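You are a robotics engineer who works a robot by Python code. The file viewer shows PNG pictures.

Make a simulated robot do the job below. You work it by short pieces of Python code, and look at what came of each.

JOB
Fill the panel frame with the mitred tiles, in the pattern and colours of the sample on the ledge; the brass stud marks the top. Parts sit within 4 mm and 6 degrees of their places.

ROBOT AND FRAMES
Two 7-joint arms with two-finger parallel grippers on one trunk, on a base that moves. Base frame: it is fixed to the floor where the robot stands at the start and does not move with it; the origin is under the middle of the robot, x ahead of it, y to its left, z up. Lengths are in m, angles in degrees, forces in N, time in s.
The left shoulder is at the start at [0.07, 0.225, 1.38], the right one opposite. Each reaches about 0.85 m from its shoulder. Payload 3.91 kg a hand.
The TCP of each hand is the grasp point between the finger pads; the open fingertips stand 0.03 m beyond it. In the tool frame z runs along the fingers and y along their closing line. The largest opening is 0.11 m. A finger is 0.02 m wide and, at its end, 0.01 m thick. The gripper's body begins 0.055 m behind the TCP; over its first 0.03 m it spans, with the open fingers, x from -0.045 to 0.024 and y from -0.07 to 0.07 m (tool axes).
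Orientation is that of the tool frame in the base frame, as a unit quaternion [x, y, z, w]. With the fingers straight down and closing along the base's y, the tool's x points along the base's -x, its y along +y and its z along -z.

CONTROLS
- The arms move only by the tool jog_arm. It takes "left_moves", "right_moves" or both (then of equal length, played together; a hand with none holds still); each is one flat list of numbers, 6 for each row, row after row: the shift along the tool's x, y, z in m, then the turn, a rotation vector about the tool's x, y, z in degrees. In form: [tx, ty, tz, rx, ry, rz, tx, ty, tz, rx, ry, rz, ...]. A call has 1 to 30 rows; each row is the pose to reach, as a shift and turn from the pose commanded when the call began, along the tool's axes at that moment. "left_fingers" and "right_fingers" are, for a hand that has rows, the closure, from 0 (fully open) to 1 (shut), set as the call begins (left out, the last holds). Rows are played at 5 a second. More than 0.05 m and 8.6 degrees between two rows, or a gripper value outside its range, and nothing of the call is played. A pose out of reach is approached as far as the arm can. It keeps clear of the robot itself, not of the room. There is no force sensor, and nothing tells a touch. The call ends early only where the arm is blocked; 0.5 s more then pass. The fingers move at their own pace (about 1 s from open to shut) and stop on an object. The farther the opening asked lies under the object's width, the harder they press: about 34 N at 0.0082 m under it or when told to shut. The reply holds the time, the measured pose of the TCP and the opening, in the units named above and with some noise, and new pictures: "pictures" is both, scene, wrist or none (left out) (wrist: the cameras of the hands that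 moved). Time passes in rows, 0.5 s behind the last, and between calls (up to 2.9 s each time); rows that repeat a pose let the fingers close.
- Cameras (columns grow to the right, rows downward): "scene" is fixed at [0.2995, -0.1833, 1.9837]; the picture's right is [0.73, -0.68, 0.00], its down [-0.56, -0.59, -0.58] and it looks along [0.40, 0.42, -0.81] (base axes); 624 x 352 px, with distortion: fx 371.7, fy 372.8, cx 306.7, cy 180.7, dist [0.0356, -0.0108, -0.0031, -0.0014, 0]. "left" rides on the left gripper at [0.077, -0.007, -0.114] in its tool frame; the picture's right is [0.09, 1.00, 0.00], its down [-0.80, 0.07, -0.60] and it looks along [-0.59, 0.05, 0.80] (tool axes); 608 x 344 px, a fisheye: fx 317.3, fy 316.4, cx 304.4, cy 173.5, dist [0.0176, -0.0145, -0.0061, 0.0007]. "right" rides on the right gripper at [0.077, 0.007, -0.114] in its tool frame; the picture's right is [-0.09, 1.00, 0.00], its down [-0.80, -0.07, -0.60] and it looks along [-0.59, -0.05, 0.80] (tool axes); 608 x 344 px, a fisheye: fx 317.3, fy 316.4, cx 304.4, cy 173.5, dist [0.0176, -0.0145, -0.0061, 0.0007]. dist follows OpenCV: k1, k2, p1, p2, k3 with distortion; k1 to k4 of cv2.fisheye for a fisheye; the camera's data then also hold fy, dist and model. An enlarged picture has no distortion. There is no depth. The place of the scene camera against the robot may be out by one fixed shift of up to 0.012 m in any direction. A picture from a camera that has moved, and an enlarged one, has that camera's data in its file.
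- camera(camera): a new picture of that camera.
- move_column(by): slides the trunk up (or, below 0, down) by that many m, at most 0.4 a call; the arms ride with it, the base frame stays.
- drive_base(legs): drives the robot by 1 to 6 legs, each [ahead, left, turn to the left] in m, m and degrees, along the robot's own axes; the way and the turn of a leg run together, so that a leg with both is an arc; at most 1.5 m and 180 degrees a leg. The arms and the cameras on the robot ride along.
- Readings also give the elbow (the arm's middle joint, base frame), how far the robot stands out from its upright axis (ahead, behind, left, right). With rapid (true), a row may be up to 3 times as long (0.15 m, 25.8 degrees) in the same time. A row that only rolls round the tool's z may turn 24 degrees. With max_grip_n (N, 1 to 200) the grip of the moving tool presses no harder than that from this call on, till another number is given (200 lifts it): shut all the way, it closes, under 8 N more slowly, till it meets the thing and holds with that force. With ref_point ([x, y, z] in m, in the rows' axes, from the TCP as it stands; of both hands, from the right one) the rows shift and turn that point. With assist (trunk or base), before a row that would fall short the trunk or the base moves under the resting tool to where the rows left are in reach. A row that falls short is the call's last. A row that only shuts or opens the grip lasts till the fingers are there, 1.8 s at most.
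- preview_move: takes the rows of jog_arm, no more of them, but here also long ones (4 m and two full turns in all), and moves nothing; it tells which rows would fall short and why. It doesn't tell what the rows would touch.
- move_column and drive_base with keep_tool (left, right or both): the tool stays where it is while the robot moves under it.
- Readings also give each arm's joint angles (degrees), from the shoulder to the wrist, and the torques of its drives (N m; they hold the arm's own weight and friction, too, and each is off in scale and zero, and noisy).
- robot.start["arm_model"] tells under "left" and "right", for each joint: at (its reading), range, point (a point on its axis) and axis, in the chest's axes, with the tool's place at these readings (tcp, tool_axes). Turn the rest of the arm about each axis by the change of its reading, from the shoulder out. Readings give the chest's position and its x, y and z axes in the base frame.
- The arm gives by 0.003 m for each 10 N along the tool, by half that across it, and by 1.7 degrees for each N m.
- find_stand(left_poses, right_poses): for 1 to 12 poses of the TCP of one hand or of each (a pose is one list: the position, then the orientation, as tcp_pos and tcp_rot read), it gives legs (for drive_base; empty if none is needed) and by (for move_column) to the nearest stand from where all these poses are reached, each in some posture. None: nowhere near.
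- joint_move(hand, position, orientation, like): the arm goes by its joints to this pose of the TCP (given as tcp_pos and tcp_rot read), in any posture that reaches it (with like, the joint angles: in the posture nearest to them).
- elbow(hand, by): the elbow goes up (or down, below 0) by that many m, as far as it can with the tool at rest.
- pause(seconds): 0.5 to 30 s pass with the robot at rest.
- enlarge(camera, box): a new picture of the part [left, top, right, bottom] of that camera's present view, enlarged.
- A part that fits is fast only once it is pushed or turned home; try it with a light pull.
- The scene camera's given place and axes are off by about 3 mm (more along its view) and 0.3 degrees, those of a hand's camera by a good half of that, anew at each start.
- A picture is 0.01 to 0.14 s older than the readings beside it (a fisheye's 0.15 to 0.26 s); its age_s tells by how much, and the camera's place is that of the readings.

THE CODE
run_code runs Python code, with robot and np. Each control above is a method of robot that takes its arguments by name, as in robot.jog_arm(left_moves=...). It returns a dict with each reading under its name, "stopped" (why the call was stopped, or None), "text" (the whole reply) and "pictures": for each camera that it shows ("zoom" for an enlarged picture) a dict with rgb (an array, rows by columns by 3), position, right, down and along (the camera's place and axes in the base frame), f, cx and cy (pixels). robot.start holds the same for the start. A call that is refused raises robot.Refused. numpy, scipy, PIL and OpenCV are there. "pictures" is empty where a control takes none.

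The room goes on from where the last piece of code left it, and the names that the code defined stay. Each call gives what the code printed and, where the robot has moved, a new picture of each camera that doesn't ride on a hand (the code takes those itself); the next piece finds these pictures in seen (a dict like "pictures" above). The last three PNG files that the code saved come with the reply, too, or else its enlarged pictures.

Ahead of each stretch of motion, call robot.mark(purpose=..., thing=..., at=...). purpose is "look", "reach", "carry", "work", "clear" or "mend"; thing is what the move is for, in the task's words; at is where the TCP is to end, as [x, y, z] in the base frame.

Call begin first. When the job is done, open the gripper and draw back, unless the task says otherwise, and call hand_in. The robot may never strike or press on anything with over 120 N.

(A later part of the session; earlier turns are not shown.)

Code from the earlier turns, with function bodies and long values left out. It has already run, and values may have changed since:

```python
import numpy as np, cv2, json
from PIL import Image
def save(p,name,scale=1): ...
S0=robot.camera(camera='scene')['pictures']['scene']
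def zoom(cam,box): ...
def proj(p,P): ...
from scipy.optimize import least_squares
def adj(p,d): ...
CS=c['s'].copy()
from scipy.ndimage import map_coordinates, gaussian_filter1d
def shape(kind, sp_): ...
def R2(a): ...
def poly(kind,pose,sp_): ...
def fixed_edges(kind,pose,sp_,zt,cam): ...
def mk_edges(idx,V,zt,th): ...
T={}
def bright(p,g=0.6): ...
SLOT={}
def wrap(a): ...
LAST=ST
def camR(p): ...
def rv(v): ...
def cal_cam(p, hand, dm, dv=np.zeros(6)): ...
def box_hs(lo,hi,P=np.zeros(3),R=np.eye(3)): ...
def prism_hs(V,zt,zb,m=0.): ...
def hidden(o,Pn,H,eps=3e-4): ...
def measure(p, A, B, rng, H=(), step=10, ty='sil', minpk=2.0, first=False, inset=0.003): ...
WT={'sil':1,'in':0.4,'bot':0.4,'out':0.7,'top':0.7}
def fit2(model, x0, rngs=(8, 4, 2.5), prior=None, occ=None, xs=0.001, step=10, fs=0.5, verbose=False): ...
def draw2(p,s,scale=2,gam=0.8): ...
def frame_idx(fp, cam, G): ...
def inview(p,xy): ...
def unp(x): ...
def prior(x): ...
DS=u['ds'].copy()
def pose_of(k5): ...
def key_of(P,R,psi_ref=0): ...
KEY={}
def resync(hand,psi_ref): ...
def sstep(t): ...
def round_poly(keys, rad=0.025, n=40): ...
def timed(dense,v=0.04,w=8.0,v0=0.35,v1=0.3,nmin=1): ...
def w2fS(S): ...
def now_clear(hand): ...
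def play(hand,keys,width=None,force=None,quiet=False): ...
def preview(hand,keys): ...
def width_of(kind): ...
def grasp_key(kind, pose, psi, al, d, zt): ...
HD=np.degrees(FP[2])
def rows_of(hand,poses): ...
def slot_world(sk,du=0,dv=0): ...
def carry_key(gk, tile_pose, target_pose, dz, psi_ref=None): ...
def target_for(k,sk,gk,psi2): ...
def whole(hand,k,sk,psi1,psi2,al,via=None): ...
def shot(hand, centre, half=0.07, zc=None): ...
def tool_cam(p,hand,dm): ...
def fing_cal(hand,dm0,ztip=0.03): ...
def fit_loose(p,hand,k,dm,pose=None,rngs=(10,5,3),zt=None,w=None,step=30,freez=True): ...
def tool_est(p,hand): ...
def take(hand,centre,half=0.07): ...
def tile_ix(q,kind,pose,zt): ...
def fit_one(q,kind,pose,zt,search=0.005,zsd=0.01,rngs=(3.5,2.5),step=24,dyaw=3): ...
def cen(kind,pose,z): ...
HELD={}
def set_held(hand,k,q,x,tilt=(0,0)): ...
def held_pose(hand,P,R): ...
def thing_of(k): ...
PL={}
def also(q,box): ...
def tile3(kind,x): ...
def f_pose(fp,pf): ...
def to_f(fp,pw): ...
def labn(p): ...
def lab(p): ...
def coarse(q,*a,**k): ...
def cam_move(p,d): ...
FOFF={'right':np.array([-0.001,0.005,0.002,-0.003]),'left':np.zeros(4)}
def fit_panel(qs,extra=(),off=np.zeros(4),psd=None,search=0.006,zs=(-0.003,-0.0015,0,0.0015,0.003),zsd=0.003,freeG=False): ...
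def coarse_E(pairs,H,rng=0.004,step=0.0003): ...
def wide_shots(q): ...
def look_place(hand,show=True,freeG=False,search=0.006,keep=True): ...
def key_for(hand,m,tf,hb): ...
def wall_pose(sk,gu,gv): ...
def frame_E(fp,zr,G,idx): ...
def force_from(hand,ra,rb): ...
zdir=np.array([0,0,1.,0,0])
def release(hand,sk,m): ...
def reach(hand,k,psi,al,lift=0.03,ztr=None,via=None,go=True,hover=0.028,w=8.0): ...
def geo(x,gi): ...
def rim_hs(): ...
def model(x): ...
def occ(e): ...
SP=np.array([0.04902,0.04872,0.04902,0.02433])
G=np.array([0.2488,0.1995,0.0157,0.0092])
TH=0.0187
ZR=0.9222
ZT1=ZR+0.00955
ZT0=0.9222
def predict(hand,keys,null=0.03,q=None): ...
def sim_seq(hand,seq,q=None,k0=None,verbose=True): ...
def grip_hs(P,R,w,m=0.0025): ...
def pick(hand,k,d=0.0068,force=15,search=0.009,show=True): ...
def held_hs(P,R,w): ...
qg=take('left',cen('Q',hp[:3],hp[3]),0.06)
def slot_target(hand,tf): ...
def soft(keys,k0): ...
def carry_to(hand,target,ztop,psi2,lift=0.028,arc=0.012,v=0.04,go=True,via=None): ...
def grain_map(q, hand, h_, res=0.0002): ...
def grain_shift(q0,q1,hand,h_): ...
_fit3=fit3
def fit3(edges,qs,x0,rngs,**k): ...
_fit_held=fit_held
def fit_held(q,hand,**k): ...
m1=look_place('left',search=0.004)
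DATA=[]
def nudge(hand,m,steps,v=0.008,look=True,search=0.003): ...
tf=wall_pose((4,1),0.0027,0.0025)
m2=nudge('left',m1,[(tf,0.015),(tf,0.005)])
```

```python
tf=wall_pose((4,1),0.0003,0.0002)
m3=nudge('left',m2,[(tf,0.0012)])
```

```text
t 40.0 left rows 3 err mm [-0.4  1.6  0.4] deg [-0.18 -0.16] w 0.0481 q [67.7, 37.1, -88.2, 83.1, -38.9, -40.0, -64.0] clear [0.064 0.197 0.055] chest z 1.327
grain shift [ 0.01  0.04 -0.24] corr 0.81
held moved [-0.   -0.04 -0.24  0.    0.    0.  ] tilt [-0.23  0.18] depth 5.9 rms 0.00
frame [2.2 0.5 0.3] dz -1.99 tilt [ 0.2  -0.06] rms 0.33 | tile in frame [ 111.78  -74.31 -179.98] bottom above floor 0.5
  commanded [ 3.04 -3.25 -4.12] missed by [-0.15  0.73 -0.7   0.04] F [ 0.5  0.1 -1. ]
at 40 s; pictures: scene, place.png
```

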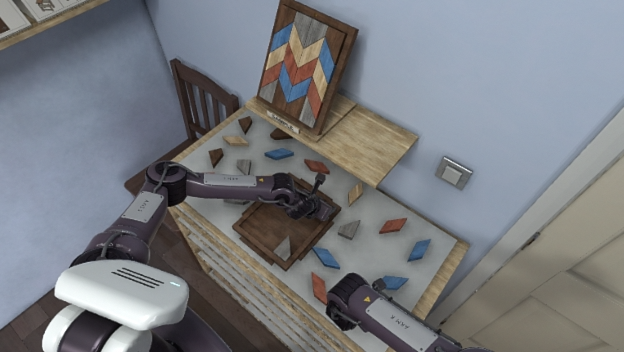

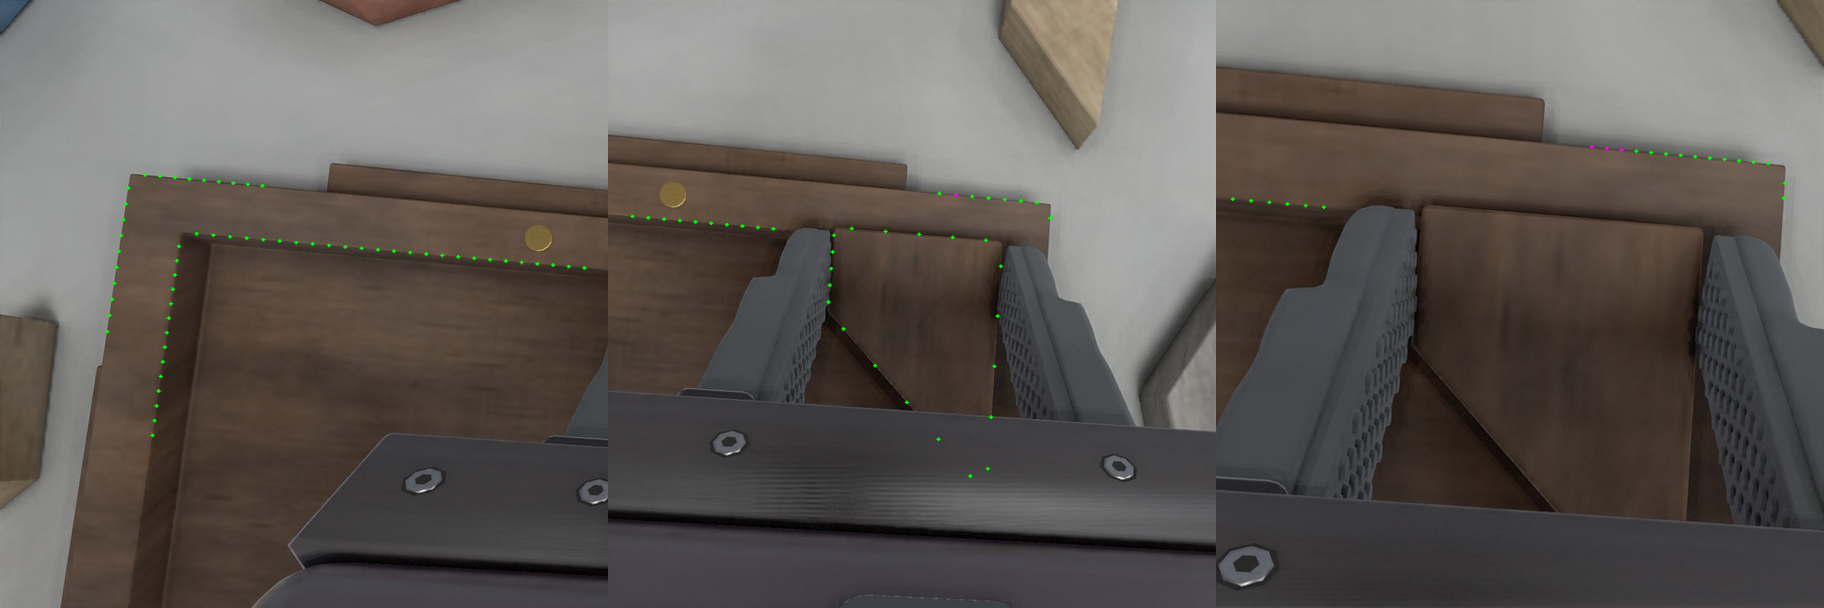

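```python
m4=nudge('left',m3,[(wall_pose((4,1),0.0003,0.0),0.0005)])
release('left',(4,1),m4)
for p1 in(-48,131):
  for al in(0,8,16,24):
    print(p1,end=' ');sim_seq('left',[('red4',(4,4),p1,45,al)]);print('    ',whole('left','red4',(4,4),p1,45,al)[0][:150])
```

```text
t 40.5 left rows 2 err mm [-0.7  2.2  0.5] deg [-0.25 -0.16] w 0.0481 q [67.7, 37.0, -88.2, 83.0, -38.9, -40.0, -64.0] clear [0.064 0.197 0.055] chest z 1.327
grain shift [ 0.02  0.05 -0.23] corr 0.81
held moved [-0.02 -0.05 -0.23  0.    0.    0.  ] tilt [-0.2   0.24] depth 5.9 rms 0.00
frame [ 2.45 -0.05  0.26] dz -2.02 tilt [ 0.21 -0.1 ] rms 0.32 | tile in frame [ 111.8   -74.6  -179.99] bottom above floor 0.5
  commanded [ 0.15 -0.93  0.  ] missed by [-0.14  0.64  0.02  0.02] F [-1.6 -0.1  0.9]
t 41.3 left rows 1 err mm [ 0.1  0.6 -0. ] deg [-0.29 -0.27] w 0.0562 q [67.7, 36.9, -88.1, 82.9, -39.0, -39.9, -64.0] clear [0.064 0.196 0.055] chest z 1.3269
-48 red4    (4, 4) a0 ok 1 mg 5 clr 0.053 [  83.   60. -106.   52.  -70.   11. -144.] [  84.   33. -101.   87.  -75.   -4.    9.]
     every row is in reach
-48 red4    (4, 4) a8 ok 1 mg 2 clr 0.056 [  81.   65. -103.   55.  -66.   16. -146.] [  83.   32. -100.   91.  -78.  -14.   14.]
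     every row is in reach
-48 red4    (4, 4) a16 ok 0 mg 0 clr 0.059 [  79.   69. -101.   56.  -61.   22. -147.] [  84.   29. -104.   93.  -80.  -21.   20.]
     every row is in reach
-48 red4    (4, 4) a24 ok 0 mg 0 clr 0.062 [  76.   72. -100.   56.  -55.   30. -147.] [  88.   24. -111.   95.  -80.  -25.   29.]
     every row is in reach
131 red4    (4, 4) a0 ok 0 mg 0 clr 0.023 [ 73.  60. -86.  49. -76.   1.  30.] [  86.   33. -104.   87.  -74.   -3.    9.]
     every row is in reach
131 red4    (4, 4) a8 ok 0 mg 0 clr 0.024 [ 79.  55. -97.  46. -78.   0.  34.] [  90.   30. -111.   92.  -72.   -8.   17.]
     every row is in reach
131 red4    (4, 4) a16 ok 0 mg 0 clr 0.023 [  83.   48. -111.   42.  -79.    3.   38.] [  95.   25. -119.   95.  -70.  -12.   25.]
     every row is in reach
131 red4    (4, 4) a24 ok 0 mg 0 clr 0.014 [  84.   38. -123.   35.  -80.    9.   41.] [  99.   19. -125.   98.  -70.  -16.   34.]
     every row is in reach
at 41 s; pictures: scene, place.png
```

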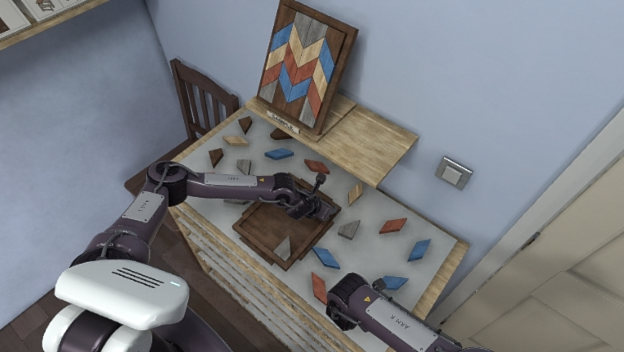

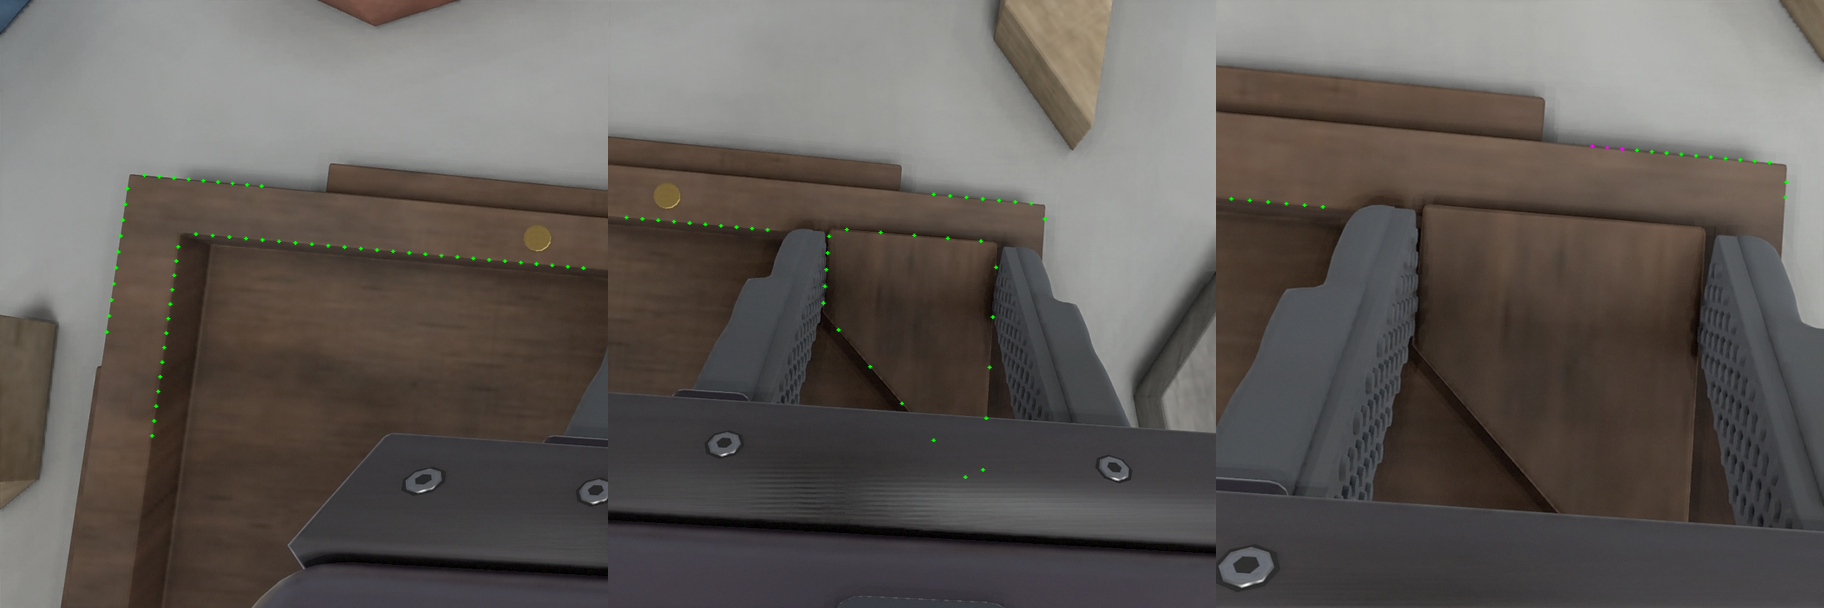

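```python
def pick(hand,k,d=0.0068,force=15,search=0.009):
    kind=T[k]['kind'];q=take(hand,cen(kind,T[k]['pose'],ZT0),0.07);xx,s=fit_one(q,kind,T[k]['pose'],ZT0,search=search,zsd=0.004,step=16)
    print('tile off',np.round((xx-np.r_[T[k]['pose'],ZT0])*[1000,1000,57.3,1000],2),'rms %.2f'%s.rms,'n',sum(map(len,s.parts)))
    im1=draw2(q,s,1,0.7)
    if s.rms>0.9 or abs(xx[3]-ZT0)>0.005:
        Image.fromarray(im1).save('pick.png');raise RuntimeError('doubtful fit')
    gk=grasp_key(kind,xx[:3],q['key'][3],KEY[hand][4],d,xx[3]*0.75+ZT0*0.25);gk[3]+=(q['cmd']-q['key'])[3]
    robot.mark(purpose='reach',thing=thing_of(k),at=[float(c_) for c_ in pose_of(gk)[0]])
    play(hand,timed(round_poly([KEY[hand],gk+0.014*zdir,gk],rad=0.006),v=0.016,v1=0.2))
    play(hand,[gk],width=0,force=force)
    qg=take(hand,cen(kind,xx[:3],ZT0),0.062);set_held(hand,k,qg,xx);T[k]['seen']=xx
    xg,s=_fit_held(qg,hand,tsd=1e-4,search=0.003)
    print('gripped: shift',np.round((xg[:4]-xx)*[1000,1000,57.3,1000],2),'depth %.1f'%((xg[3]-gk[2])*1000),'rms %.2f'%s.rms)
    Image.fromarray(np.hstack([im1,draw2(qg,s,1,0.7)])).save('pick.png')
    if abs(LAST[hand+'_grip_width']-width_of(kind))>0.003: raise RuntimeError('grip width wrong')
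    set_held(hand,k,qg,xg);HELD[hand]['q']=qg
T['red4']['pose'][:2]+=[-0.0003,0.004]
reach('left','red4',-48,10)
pick('left','red4',d=0.0062)
```

```text
reach red4 15 rows; worst [11.588  0.016  0.197  0.074] every row is in reach end q [  82.   68.  -98.   56.  -70.   15. -148.]
t 45.4 left rows 15 err mm [-0.5  0.7 -1.6] deg [0.23 0.21] w 0.0526 q [78.0, 68.8, -91.6, 57.0, -71.4, 12.1, -149.0] clear [0.118 0.295 0.092] chest z 1.3297
tile off [ 2.49 -0.29  0.89 -0.16] rms 0.89 n 52
t 47.1 left rows 4 err mm [ 0.   1.  -0.8] deg [-0.05  0.25] w 0.0526 q [74.6, 66.6, -92.0, 54.0, -67.9, 13.2, -148.7] clear [0.132 0.291 0.065] chest z 1.3297
t 48.7 left rows 1 err mm [ 0.   0.7 -1.1] deg [-0.05  0.25] w 0.0339 q [74.5, 66.5, -92.0, 54.0, -67.9, 13.3, -148.7] clear [0.132 0.291 0.065] chest z 1.3297
gripped: shift [-1.19  1.13 -0.55 -3.24] depth 2.9 rms 0.81
at 49 s; pictures: scene, pick.png
```

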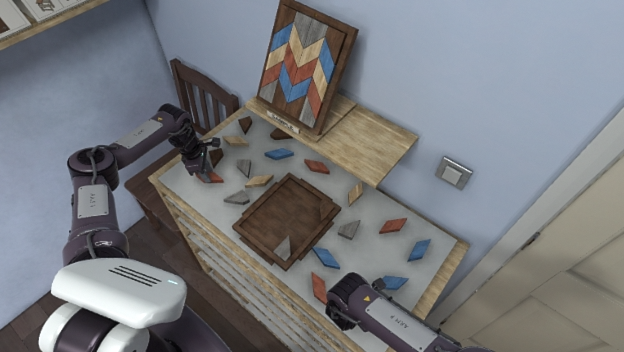

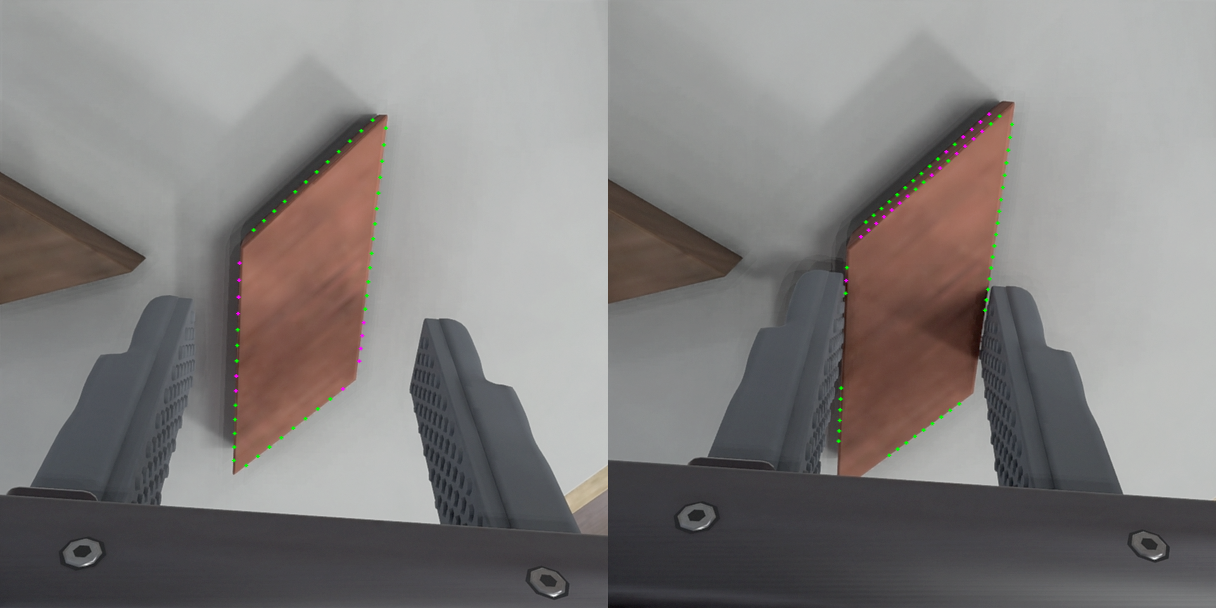

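```python
def coarse(q,kind,pose,zt,H,rng=0.006,dyaw=3,zs=(0,)):
    if '_sn' not in q:
        im=labn(q).copy();im[...,0]*=0.5;q['_sn']=(cv2.Sobel(im,cv2.CV_32F,1,0)/8,cv2.Sobel(im,cv2.CV_32F,0,1)/8)
    gx,gy=q['_sn'];ix=[e for e in fixed_edges(kind,pose,SP,zt,q['position']) if e[2]!='in']
    def run(pose,rng,step,das,zs):
        best=(-1,None)
        for dz in zs:
          # keep the tile on the same line of sight when its height changes
          c_=cen(kind,pose,zt);sh=(c_-q['position'])[:2]/(c_-q['position'])[2]*dz
          for da in np.radians(das):
            p2=pose+np.r_[sh,da];Pn=[];N=[]
            for A,B,ty in mk_edges(ix,poly(kind,p2,SP),zt+dz,TH):
                pe=A+np.linspace(.06,.94,20)[:,None]*(B-A);pe=pe[~hidden(q['position'],pe,H)]
                if len(pe)<2: continue
                tg=proj(q,pe+1e-3*(B-A))-proj(q,pe);tg/=np.linalg.norm(tg,axis=1,keepdims=True);Pn.append(pe);N.append(np.c_[-tg[:,1],tg[:,0]])
            Pn=np.vstack(Pn);N=np.vstack(N);g_=np.arange(-rng,rng+1e-9,step);dx,dy=[a.ravel() for a in np.meshgrid(g_,g_)]
            uv=proj(q,(Pn[None]+np.c_[dx,dy,0*dx][:,None]).reshape(-1,3)).reshape(len(dx),-1,2).astype(np.float32)
            val=np.linalg.norm(cv2.remap(gx,uv[...,0],uv[...,1],1)*N[None,:,0,None]+cv2.remap(gy,uv[...,0],uv[...,1],1)*N[None,:,1,None],axis=2)
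            sc=np.sqrt(np.minimum(val,80)).mean(1);i=int(sc.argmax())
            if sc[i]>best[0]: best=(sc[i],p2+[dx[i],dy[i],0],dz)
        return best
    return run(np.array(pose),rng,0.0003,np.arange(-dyaw,dyaw+.1,0.5),zs)[1]
def tile_ix(q,kind,pose,zt):
    ix=fixed_edges(kind,pose,SP,zt,q['position']);V0=poly(kind,pose,SP);out=[]
    for i,j,ty in ix:
        a,b=V0[i],V0[j];m=np.r_[(a+b)/2,zt];tg=proj(q,np.r_[b,zt])[0]-proj(q,np.r_[a,zt])[0];tg/=np.linalg.norm(tg)
        dd=(proj(q,m)-proj(q,m-[0,0,TH]))[0];sep=abs(dd[0]*tg[1]-dd[1]*tg[0])
        if ty=='bot': continue       # contact shadows bias the lower edges
        out.append((i,j,'top' if ty=='in' else ty))
    return out
qg=HELD['left']['q'];set_held('left','red4',qg,T['red4']['seen']);HELD['left']['q']=qg
xg,s=_fit_held(qg,'left',tsd=1e-4,search=0.004,zsd=0.004)
print((xg[:4]-T['red4']['seen'])*[1000,1000,57.3,1000],'depth',(xg[3]-KEY['left'][2])*1000,s.rms,R2(-np.radians(KEY['left'][3]))@(xg[:2]-KEY['left'][:2]))
Image.fromarray(draw2(qg,s,2,0.7)).save('a.png')
```

```text
[-1.4762  1.346  -0.6542 -3.7679] depth 2.3931586697831797 0.4993526079933039 [0.0066 0.0001]
at 49 s; pictures: a.png
```

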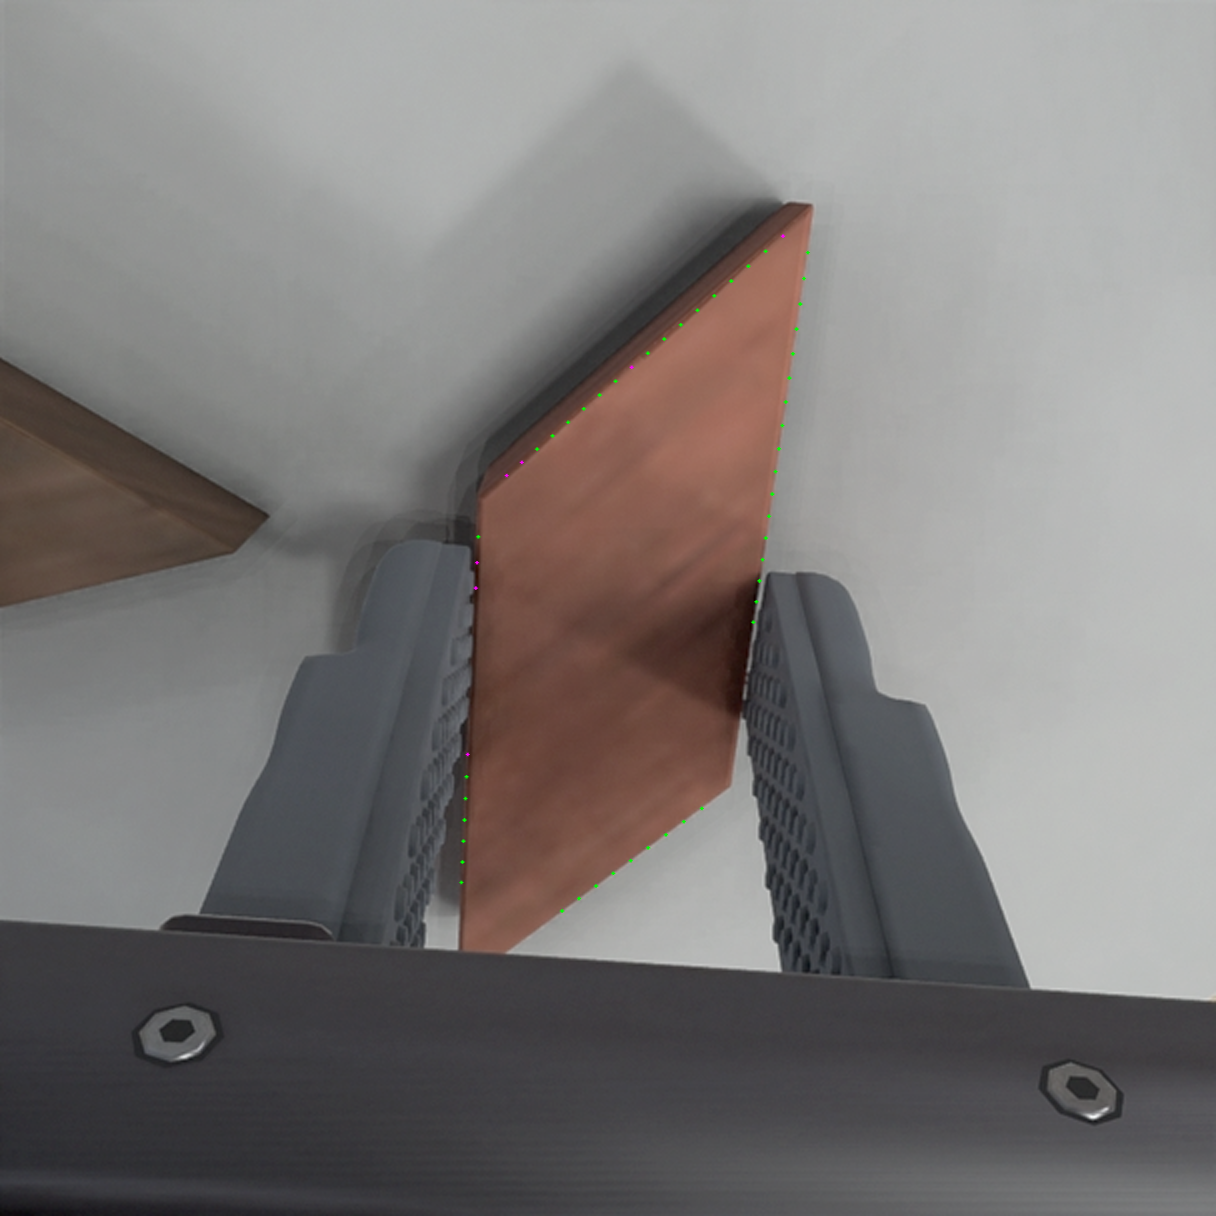

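```python
sa=adj(adj(S0,CS),DS);uv=proj(sa,KEY['left'][:3])[0]
zz=adj(adj(zoom('scene',[int(uv[0]-26),int(uv[1]-16),int(uv[0]+26),int(uv[1]+13)]),CS),DS);save(bright(zz,0.7),'a.png',2)
Rf=robot.camera(camera='right')['pictures']['right'];print(proj(Rf,KEY['left'][:3]))
```

```text
[[-70.5801 241.5358]]
at 49 s; pictures: a.png
```

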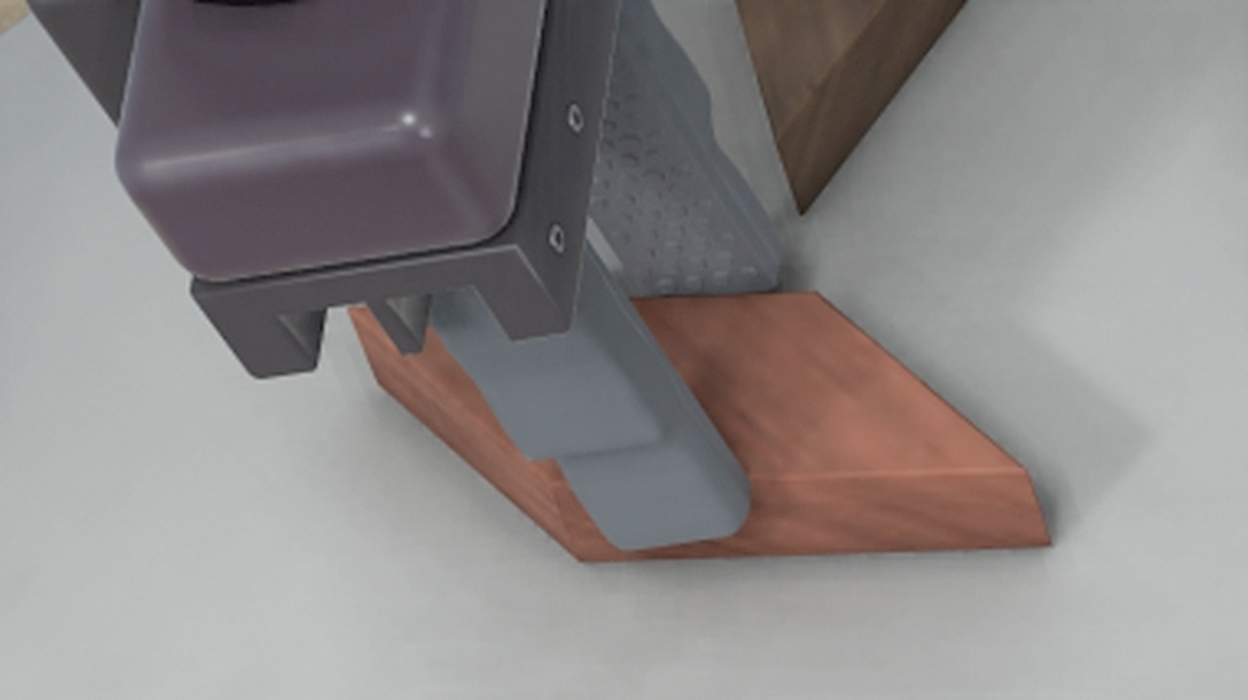

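```python
gk=grasp_key('\\',xg[:3],KEY['left'][3],10,0.0064,xg[3]);gk[3]=KEY['left'][3];print((gk-KEY['left'])*1000)
robot.mark(purpose='mend',thing='red tile',at=[float(c_) for c_ in pose_of(gk)[0]])
k0=KEY['left'].copy()
play('left',[k0,k0,k0+(gk-k0)*0.1,k0+(gk-k0)*0.7,gk],width=0.042)
play('left',[gk],width=0,force=15)
qg=take('left',cen('\\',xg[:3],ZT0),0.062);set_held('left','red4',qg,xg)
xg2,s=_fit_held(qg,'left',tsd=1e-4,search=0.003,zsd=0.004);print((xg2-xg)*[1000,1000,57.3,1000,1,1],'depth',(xg2[3]-gk[2])*1000,s.rms)
set_held('left','red4',qg,xg2);HELD['left']['q']=qg
Image.fromarray(draw2(qg,s,1,0.7)).save('a.png')
```

```text
[-1.3862  1.3974 -4.0068  0.      0.    ]
t 50.5 left rows 5 err mm [-0.4  0.1  1.1] deg [ 0.01 -0.09] w 0.0419 q [74.1, 66.5, -92.1, 53.9, -67.3, 13.1, -148.7] clear [0.135 0.293 0.063] chest z 1.3297
t 51.6 left rows 1 err mm [-1.7 -0.4  1.3] deg [-0.   -0.01] w 0.034 q [74.2, 66.2, -92.2, 53.3, -67.7, 13.4, -149.0] clear [0.135 0.294 0.063] chest z 1.3297
[ 0.2835 -0.0598  0.252  -1.0759  0.      0.    ] depth 5.324082023909438 0.5047210417972094
at 52 s; pictures: scene, a.png
```

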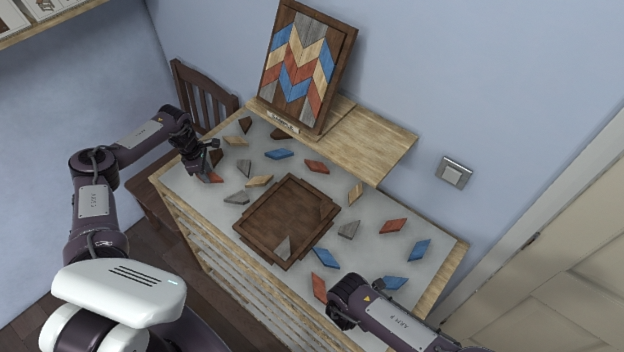

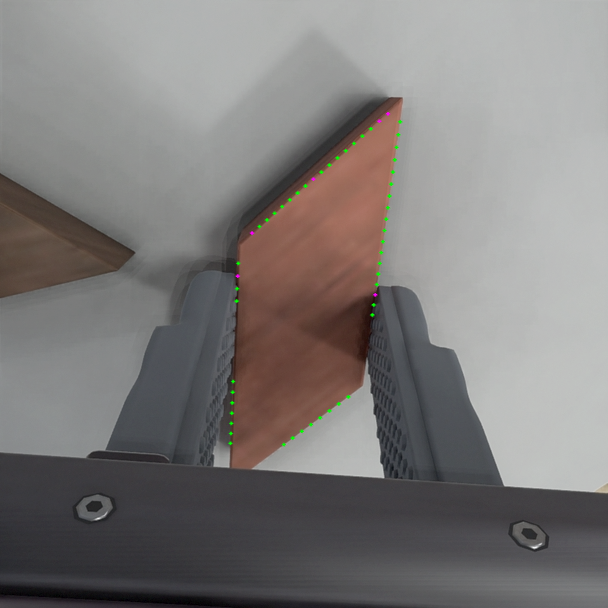

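```python
def sep(A,B):
    best=-1
    for X,Y in((A,B),(B,A)):
        e=np.roll(X,-1,0)-X;nr=np.c_[e[:,1],-e[:,0]];nr/=np.linalg.norm(nr,axis=1,keepdims=True)
        best=max(best,((Y@nr.T).min(0)-(nr*X).sum(1)).max())
    return best
def gaps(kind,pose,skip=None,far=0.012):
    V=poly(kind,np.array(pose),SP);g_={'near':V[:,0].min()+G[0]/2,'far':G[0]/2-V[:,0].max(),'right':V[:,1].min()+G[1]/2,'left':G[1]/2-V[:,1].max()}
    for sk,t in PL.items():
        if sk!=skip: g_[sk]=sep(V,poly(t['kind'],t['pose'],SP))
    return {k_:v for k_,v in g_.items() if v<far}
def gtxt(g_): return ' '.join('%s:%.1f'%(k_ if isinstance(k_,str) else '%d%d'%k_,v*1000) for k_,v in g_.items() if v<0.008)
from scipy.optimize import minimize
def entry_pose(kind,tf,cap=0.0025):
    ks_=list(gaps(kind,tf,far=0.009))
    def gv(x): g_=gaps(kind,tf+[x[0]/1000,x[1]/1000,x[2]/57.3],far=1);return np.array([g_[k_] for k_ in ks_])*1000
    r=minimize(lambda x:-x[3]+0.004*(x[0]**2+x[1]**2)+0.3*x[2]**2,np.zeros(4),constraints=[dict(type='ineq',fun=lambda x:np.r_[gv(x)-x[3],cap*1000-x[3]])],method='SLSQP',options=dict(eps=1e-3))
    return tf+[r.x[0]/1000,r.x[1]/1000,r.x[2]/57.3]
def final_pose(sk,want):
    # want: neighbour -> gap in mm; the rest stays near the drawn place
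    s_=SLOT[sk];kind=s_['kind'];p0=s_['pose']
    def r(x):
        g_=gaps(kind,p0+[x[0]/1000,x[1]/1000,0],far=1)
        return np.r_[[g_[k_]*1000-w_ for k_,w_ in want.items()],[3*min(0,v*1000-0.15) for v in g_.values()],0.05*x]
    x=least_squares(r,np.zeros(2),diff_step=None,x_scale=1,jac='3-point').x;return p0+[x[0]/1000,x[1]/1000,0]
def release_height(hand,m,tf):
    # lowest height of the tile's underside at which the opened fingers clear the tiles already in
    k_=key_for(hand,m,tf,0);P,R=pose_of(k_);w=width_of(m['kind']);fp=m['xp'][:3];top=ZT1+m['xp'][3];need=0.0007
    pts_=np.array([[x_,s_*(w/2+y_),z_] for s_ in(1,-1) for x_ in np.linspace(-.01,.01,9) for y_ in np.linspace(0.0005,0.015,7) for z_ in(0.03,0.025,0.02,0.01)])@R.T+P
    uvp=(pts_[:,:2]-fp[:2])@R2(fp[2])
    for sk,t in PL.items():
        A,b=prism_hs(poly(t['kind'],t['pose'],SP),1,-1,0.001);ins=(np.c_[uvp,0*uvp[:,0]]@A.T<b).all(1)
        if ins.any(): need=max(need,top+0.0009-pts_[ins,2].min())
    out=(np.abs(uvp[:,0])>G[0]/2-0.001)|(np.abs(uvp[:,1])>G[1]/2-0.001)
    if out.any(): need=max(need,ZR+m['xp'][3]+0.0009-pts_[out,2].min())
    return need
def update_PL(m,minn=14):
    out=[]
    for sk,p_ in m['sp'].pl.items():
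        if m['sp'].n[sk]>=minn:
            d_=(p_-PL[sk]['pose'])*[1000,1000,57.3];out.append('%d%d:(%.1f %.1f %.1f)'%(*sk,*d_));PL[sk]['pose']=p_.copy();PL[sk]['sd']=0.0003
    print('  placed tiles moved by',*out)
_look=look_place
def look_place(hand,**k):
    m=_look(hand,**k);update_PL(m);print('  gaps',gtxt(gaps(m['kind'],m['rel'])));return m
sk=(4,4);tf=final_pose(sk,{(4,5):0.4,'right':0.1});te=entry_pose('\\',tf);print(tf*1000,gtxt(gaps('\\',tf)),te*1000,gtxt(gaps('\\',te)))
FOFF['left'][3]=-0.003
carry_to('left',slot_target('left',te+(te-tf)*0.5),ZT1+TH+0.003,45+HD)
m1=look_place('left',search=0.008);print(release_height('left',m1,tf))
```

```text
[-49.9377 -75.0948   0.    ] right:0.1 45:0.4 [-44.6219 -72.7369   0.0644] right:2.5 45:2.5
carry 17 rows; worst [0.    0.074 0.265 0.08 ] every row is in reach end q [ 84.  31. -98.  90. -81. -15.  14.]
t 56.0 left rows 17 err mm [-0.9  0.8  0.2] deg [-0.02  0.01] w 0.034 q [94.1, 29.7, -111.0, 93.5, -73.9, -7.3, 18.9] clear [0.092 0.278 0.098] chest z 1.3237
held moved [-0.22 -0.14  0.04  0.61  1.41 -0.01] tilt [ 1.65 -0.09] depth 5.9 rms 0.57
frame [0.61 2.44 0.43] dz -1.74 tilt [-0.11  0.31] rms 0.82 | tile in frame [-41.25 -74.08 179.57] bottom above floor 24.0
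  placed tiles moved by 41:(0.3 -0.4 0.0)
  gaps right:1.2 45:5.4
0.0069149270647984595
at 56 s; pictures: scene, place.png
```

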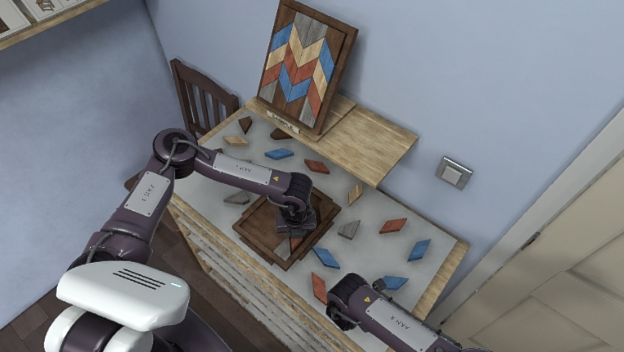

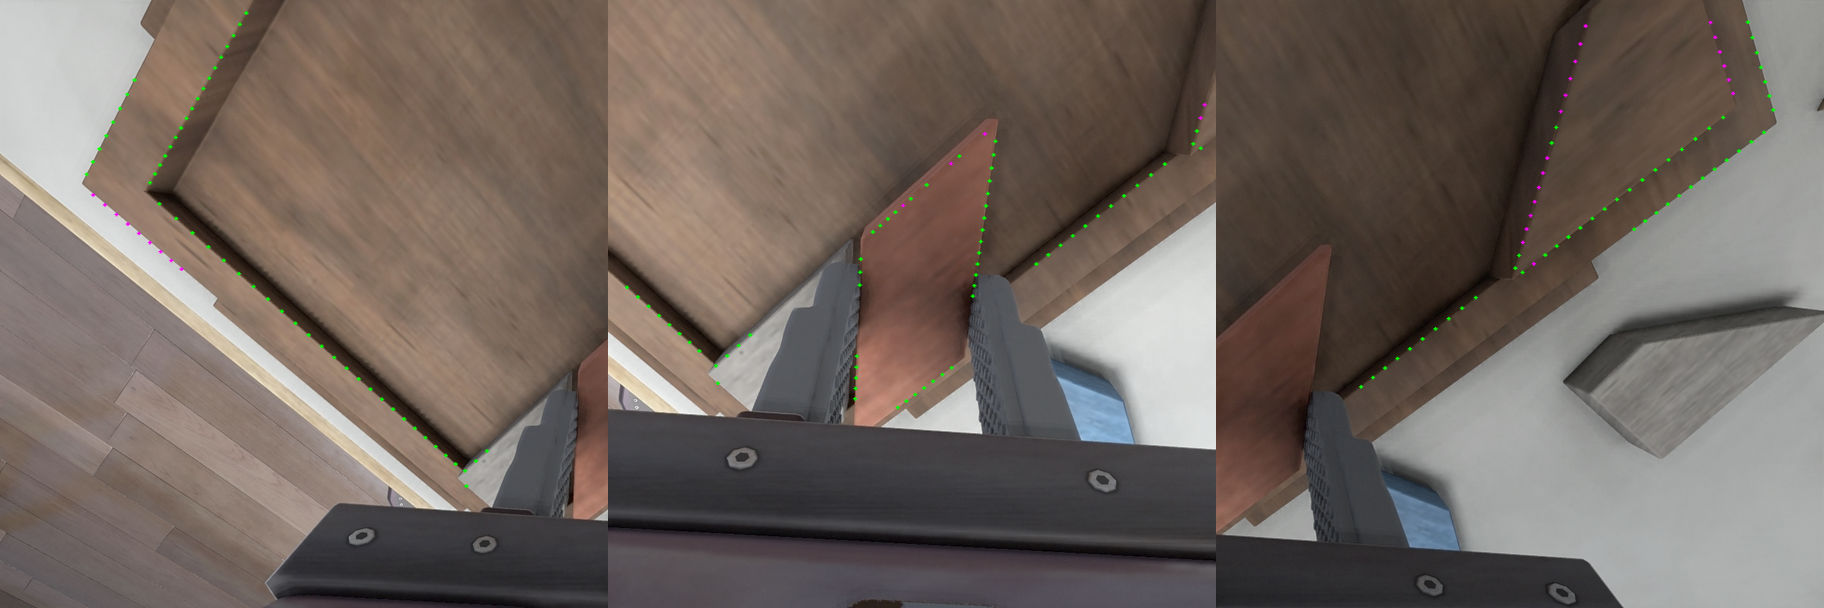

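```python
def measure(p,A,B,rng,H=(),step=10,ty='sil',minpk=2.0,first=False,inset=0.003):
    im=lab(p);Hh,W=im.shape[:2];Lw=np.linalg.norm(B-A)
    ends=proj(p,[A,B])
    if min((A-p['position'])@p['along'],(B-p['position'])@p['along'])<0.02: Lp=600
    else: Lp=min(np.linalg.norm(ends[1]-ends[0]),1500)
    n=int(np.clip(Lp/step,3,60));lo=min(inset/Lw,0.25)
    ed=np.linspace(lo,1-lo,n+1);ts=(ed[1:]+ed[:-1])/2
    Pe=A+ed[:,None]*(B-A);ok=((Pe-p['position'])@p['along'])>0.02
    if not ok.any(): return None
    ue=proj(p,Pe);ok&=(np.minimum(np.minimum(ue[:,0],W-1-ue[:,0]),np.minimum(ue[:,1],Hh-1-ue[:,1]))>rng+3)
    if not ok.any(): return None
    if len(H): ok&=~hidden(p['position'],Pe,H)
    ok=ok[1:]&ok[:-1]
    if not ok.any(): return None
    idx=np.nonzero(ok)[0];ts=ts[ok];c_=proj(p,A+ts[:,None]*(B-A));dl=(ue[1:]-ue[:-1])[ok];d=dl/np.linalg.norm(dl,axis=1,keepdims=True)
    nr=np.c_[-d[:,1],d[:,0]]
    s=np.arange(-rng-2,rng+2.01,0.25);al=np.linspace(-.42,.42,7)
    q=c_[:,None,None]+s[None,:,None,None]*nr[:,None,None]+al[None,None,:,None]*dl[:,None,None]
    pr=np.stack([map_coordinates(im[...,k],[q[...,1],q[...,0]],order=1).mean(2) for k in range(3)],2)
    Gv=gaussian_filter1d(pr,2,axis=1,order=1)*4;G_=np.linalg.norm(Gv,axis=2);out=[]
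    for j,gr in enumerate(G_):
        if ty in('top','in','sil_in'): gr=gr*np.where(Gv[j,:,0]>0.5*gr,0.5,1)   # a face is seldom darker than what lies beside it
        pk=np.where((gr[1:-1]>=gr[:-2])&(gr[1:-1]>gr[2:]))[0]+1;pk=pk[(np.abs(s[pk])<=rng)&(gr[pk]>minpk)]
        if not len(pk): continue
        if first: i=pk[gr[pk]>=0.5*gr[pk].max()][0]
        else: i=pk[np.argmax(gr[pk]*np.exp(-0.5*(s[pk]/(rng*0.8))**2))]
        g3=G_[j,i-1:i+2];den=g3[0]-2*g3[1]+g3[2];off=s[i]+(np.clip(0.125*(g3[0]-g3[2])/den,-.25,.25) if den<0 else 0)
        out.append((ts[j],*(c_[j]+off*nr[j]),*nr[j],min(1,(gr[i]/(12 if ty in('top','in') else 7)))**1.5))
    return np.array(out) if out else None
def _fit_held(q,hand,tsd=0.006,zsd=0.0015,search=0.0015,air=None):
    kind=T[HELD[hand]['k']]['kind'];x0=held_pose(hand,*q['tool']);H=held_hs(*q['tool'],q['w']);x1=x0.copy();air=tsd>1e-3 if air is None else air
    if search: x1[:3]=coarse(q,kind,x0[:3],x0[3],H,search,1.5)
    ix=tile_ix(q,kind,x1[:3],x1[3])
    if air: ix+=[(i,j,'bot') for i,j,ty in ix if ty=='top']
    def model(x):
        V,dn=tile3(kind,x);return [(q,V[i]+dn*(ty=='bot'),V[j]+dn*(ty=='bot'),ty,'h') for i,j,ty in ix]
    x,s=fit2(model,x1,rngs=(4,2.5,2),occ=lambda e:H,xs=np.array([1e-3,1e-3,2e-2,1e-3,2e-2,2e-2]),step=12,fs=0.3,prior=lambda x:0.4*np.r_[(x[3]-x0[3])/zsd,(x[4:6]-x0[4:6])/tsd])
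    s.rms=wrms(s);s.x0=x0;return x,s
def wrms(s):
    r=np.concatenate(s.parts);w=np.concatenate([m[:,5] for m in s.M if m is not None]);return np.sqrt((w*r*r).sum()/w.sum())
WT['bot']=0.7
PL[(4,1)]['pose']=m4['rel'].copy();PL[(4,1)]['sd']=0.0005
print(grain_shift(HELD['left']['q'],m1['q'],'left',HELD['left']))
m1=look_place('left',search=0.004)
for e,r_,m_ in zip(m1['sp'].E,m1['sp'].parts,m1['sp'].M):
    if len(r_): print(e[4],len(r_),np.round(np.median(r_),2),np.round(m_[:,5].mean(),2),end=' | ')
print()
for e,r_,m_ in zip(m1['sh'].E,m1['sh'].parts,m1['sh'].M):
    if len(r_): print(e[3],len(r_),np.round(np.median(r_),2),np.round(m_[:,5].mean(),2),end=' | ')
```

```text
(array([-0.0321,  0.0396,  0.0223]), np.float64(0.7485334880705948))
held moved [-0.58 -0.76 -0.42 -1.18 -0.67 -0.25] tilt [-0.45 -0.25] depth 4.1 rms 0.58
frame [0.48 2.46 0.42] dz -1.73 tilt [-0.1   0.23] rms 0.45 | tile in frame [-41.56 -74.69 179.14] bottom above floor 22.3
  placed tiles moved by 41:(0.2 -0.3 0.2)
  gaps right:0.6 45:5.3
F0i0 9 0.02 1.0 | F1i0 11 0.05 1.0 | (4, 5) 1 0.11 1.0 | (4, 5) 4 -0.16 1.0 | (4, 1) 5 0.43 0.84 | (4, 1) 1 0.52 0.8 | F0i0 24 0.11 1.0 | F0o0 9 0.89 1.0 | F3i0 18 -0.13 1.0 | F3o0 8 -0.54 1.0 | (4, 5) 1 0.07 1.0 | (4, 5) 3 -0.03 1.0 | F1i0 11 -0.11 1.0 | F1o0 12 0.09 1.0 | F2o0 7 -0.14 1.0 | (4, 1) 6 0.66 0.57 | (4, 1) 16 0.23 0.42 | (4, 1) 17 0.11 0.81 | 
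sil 14 -0.29 1.0 | top 8 0.16 0.11 | sil 8 -0.18 1.0 | sil 7 0.24 1.0 | bot 12 0.32 0.8 |
at 56 s; pictures: place.png
```

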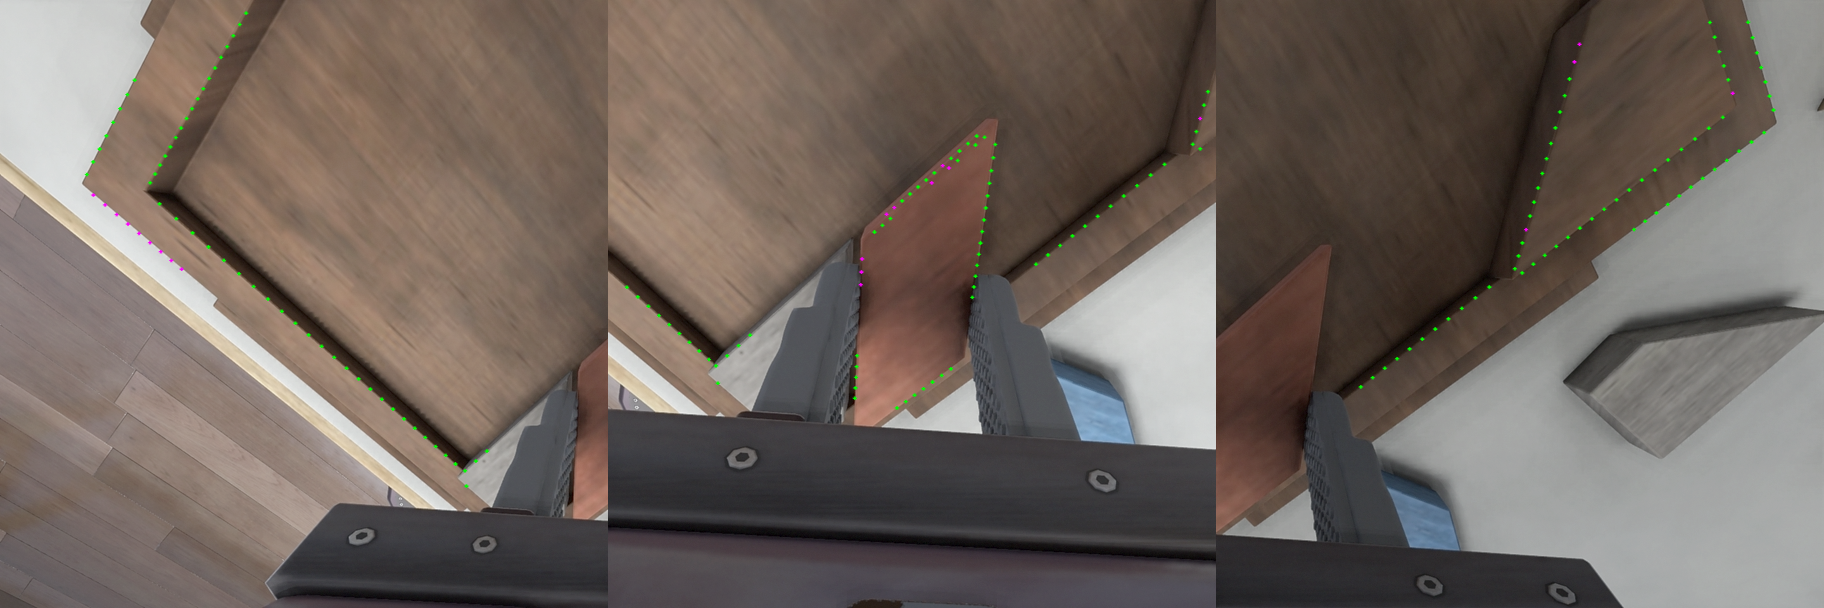

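```python
q=m1['q'];zz=also(q,[265,50,375,160]);x0=held_pose('left',*q['tool']);V,dn=tile3('\\',x0)
im=cv2.resize(bright(zz,0.7)['rgb'],None,fx=2,fy=2,interpolation=cv2.INTER_CUBIC)
for Vv,col in((V,(0,255,0)),(V+dn,(0,255,255))):
    for i in range(4):
        for a in (proj(zz,Vv[i]+np.linspace(0,1,15)[:,None]*(Vv[(i+1)%4]-Vv[i]))+.5)*2-.5: cv2.circle(im,(int(round(a[0])),int(round(a[1]))),2,col,-1)
Image.fromarray(im).save('a.png')
```

```text
at 56 s; pictures: a.png
```

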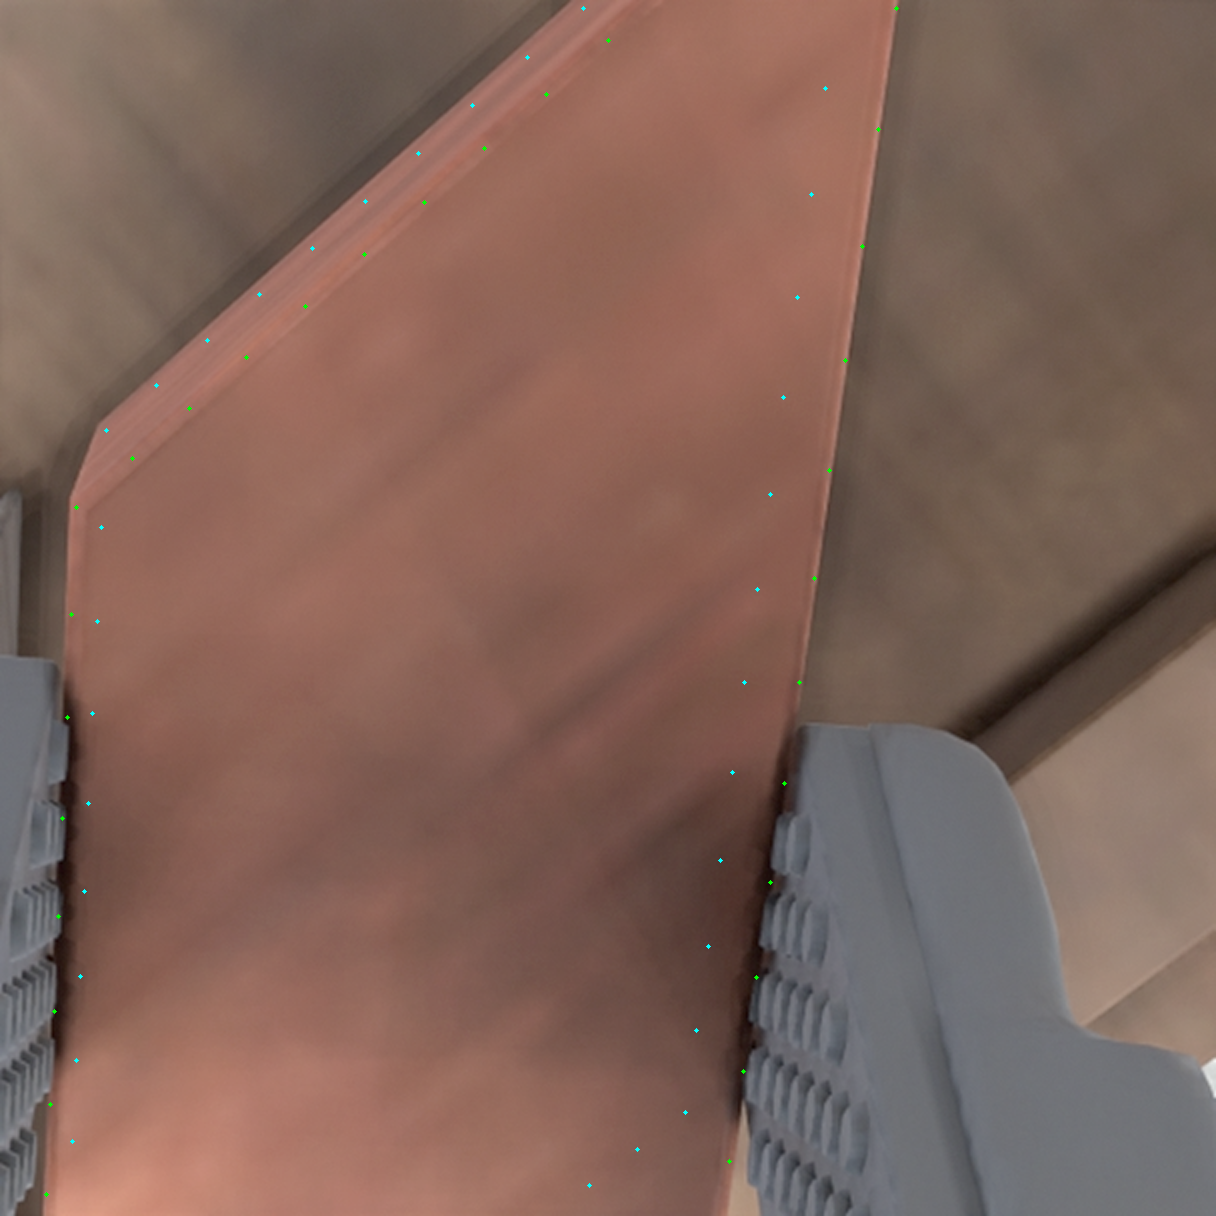

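```python
def _fit_held(q,hand,tsd=0.005,zsd=0.002,search=0.0,air=None):
    kind=T[HELD[hand]['k']]['kind'];x0=held_pose(hand,*q['tool']);H=held_hs(*q['tool'],q['w']);x1=x0.copy();air=tsd>1e-3 if air is None else air
    if search: x1[:3]=coarse(q,kind,x0[:3],x0[3],H,search,1.5,zs=(0,))
    ix=tile_ix(q,kind,x1[:3],x1[3])
    if air: ix=[(i,j,'bot' if ty=='top' else ty) for i,j,ty in ix]
    def model(x):
        V,dn=tile3(kind,x);E=[]
        for i,j,ty in ix:
            d=V[j]-V[i];inw=np.cross([0,0,1],d/np.linalg.norm(d))*(0.0004 if ty=='top' else 0)
            E.append((q,V[i]+dn*(ty=='bot')+inw,V[j]+dn*(ty=='bot')+inw,ty,'h'))
        return E
    x,s=fit2(model,x1,rngs=(5,3,2),occ=lambda e:H,xs=np.array([1e-3,1e-3,2e-2,1e-3,2e-2,2e-2]),step=12,fs=0.3,prior=lambda x:0.4*np.r_[(x[3]-x0[3])/zsd,(x[4:6]-x0[4:6])/tsd])
    s.rms=wrms(s);s.x0=x0;return x,s
xh,sh=_fit_held(q,'left');print((xh-sh.x0)*[1000,1000,57.3,1000,57.3,57.3],sh.rms,[(e[3],len(r_),np.round(np.median(r_),2)) for e,r_ in zip(sh.E,sh.parts)])
xg3,sg=_fit_held(qg,'left',tsd=1e-4);print((xg3-sg.x0)*[1000,1000,57.3,1000,57.3,57.3],sg.rms)
m1=look_place('left',search=0.004)
```

```text
[0.4377 0.7333 0.206  1.606  0.0595 0.0081] 0.16544730909889474 [('sil', 15, np.float64(-0.0)), ('bot', 13, np.float64(0.01)), ('sil', 8, np.float64(0.02)), ('sil', 7, np.float64(-0.0))]
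[ 0.4406 -0.3287  0.1586  0.8154  0.     -0.    ] 0.4497050305451232
held moved [ 0.44  0.74  0.21  1.63  0.06 -0.01] tilt [ 0.28 -0.02] depth 6.9 rms 0.17
frame [0.49 2.46 0.42] dz -1.74 tilt [-0.1   0.24] rms 0.36 | tile in frame [-40.35 -73.35 179.76] bottom above floor 25.1
  placed tiles moved by 41:(-0.0 -0.0 0.0)
  gaps right:1.9 45:5.7
at 56 s; pictures: place.png
```

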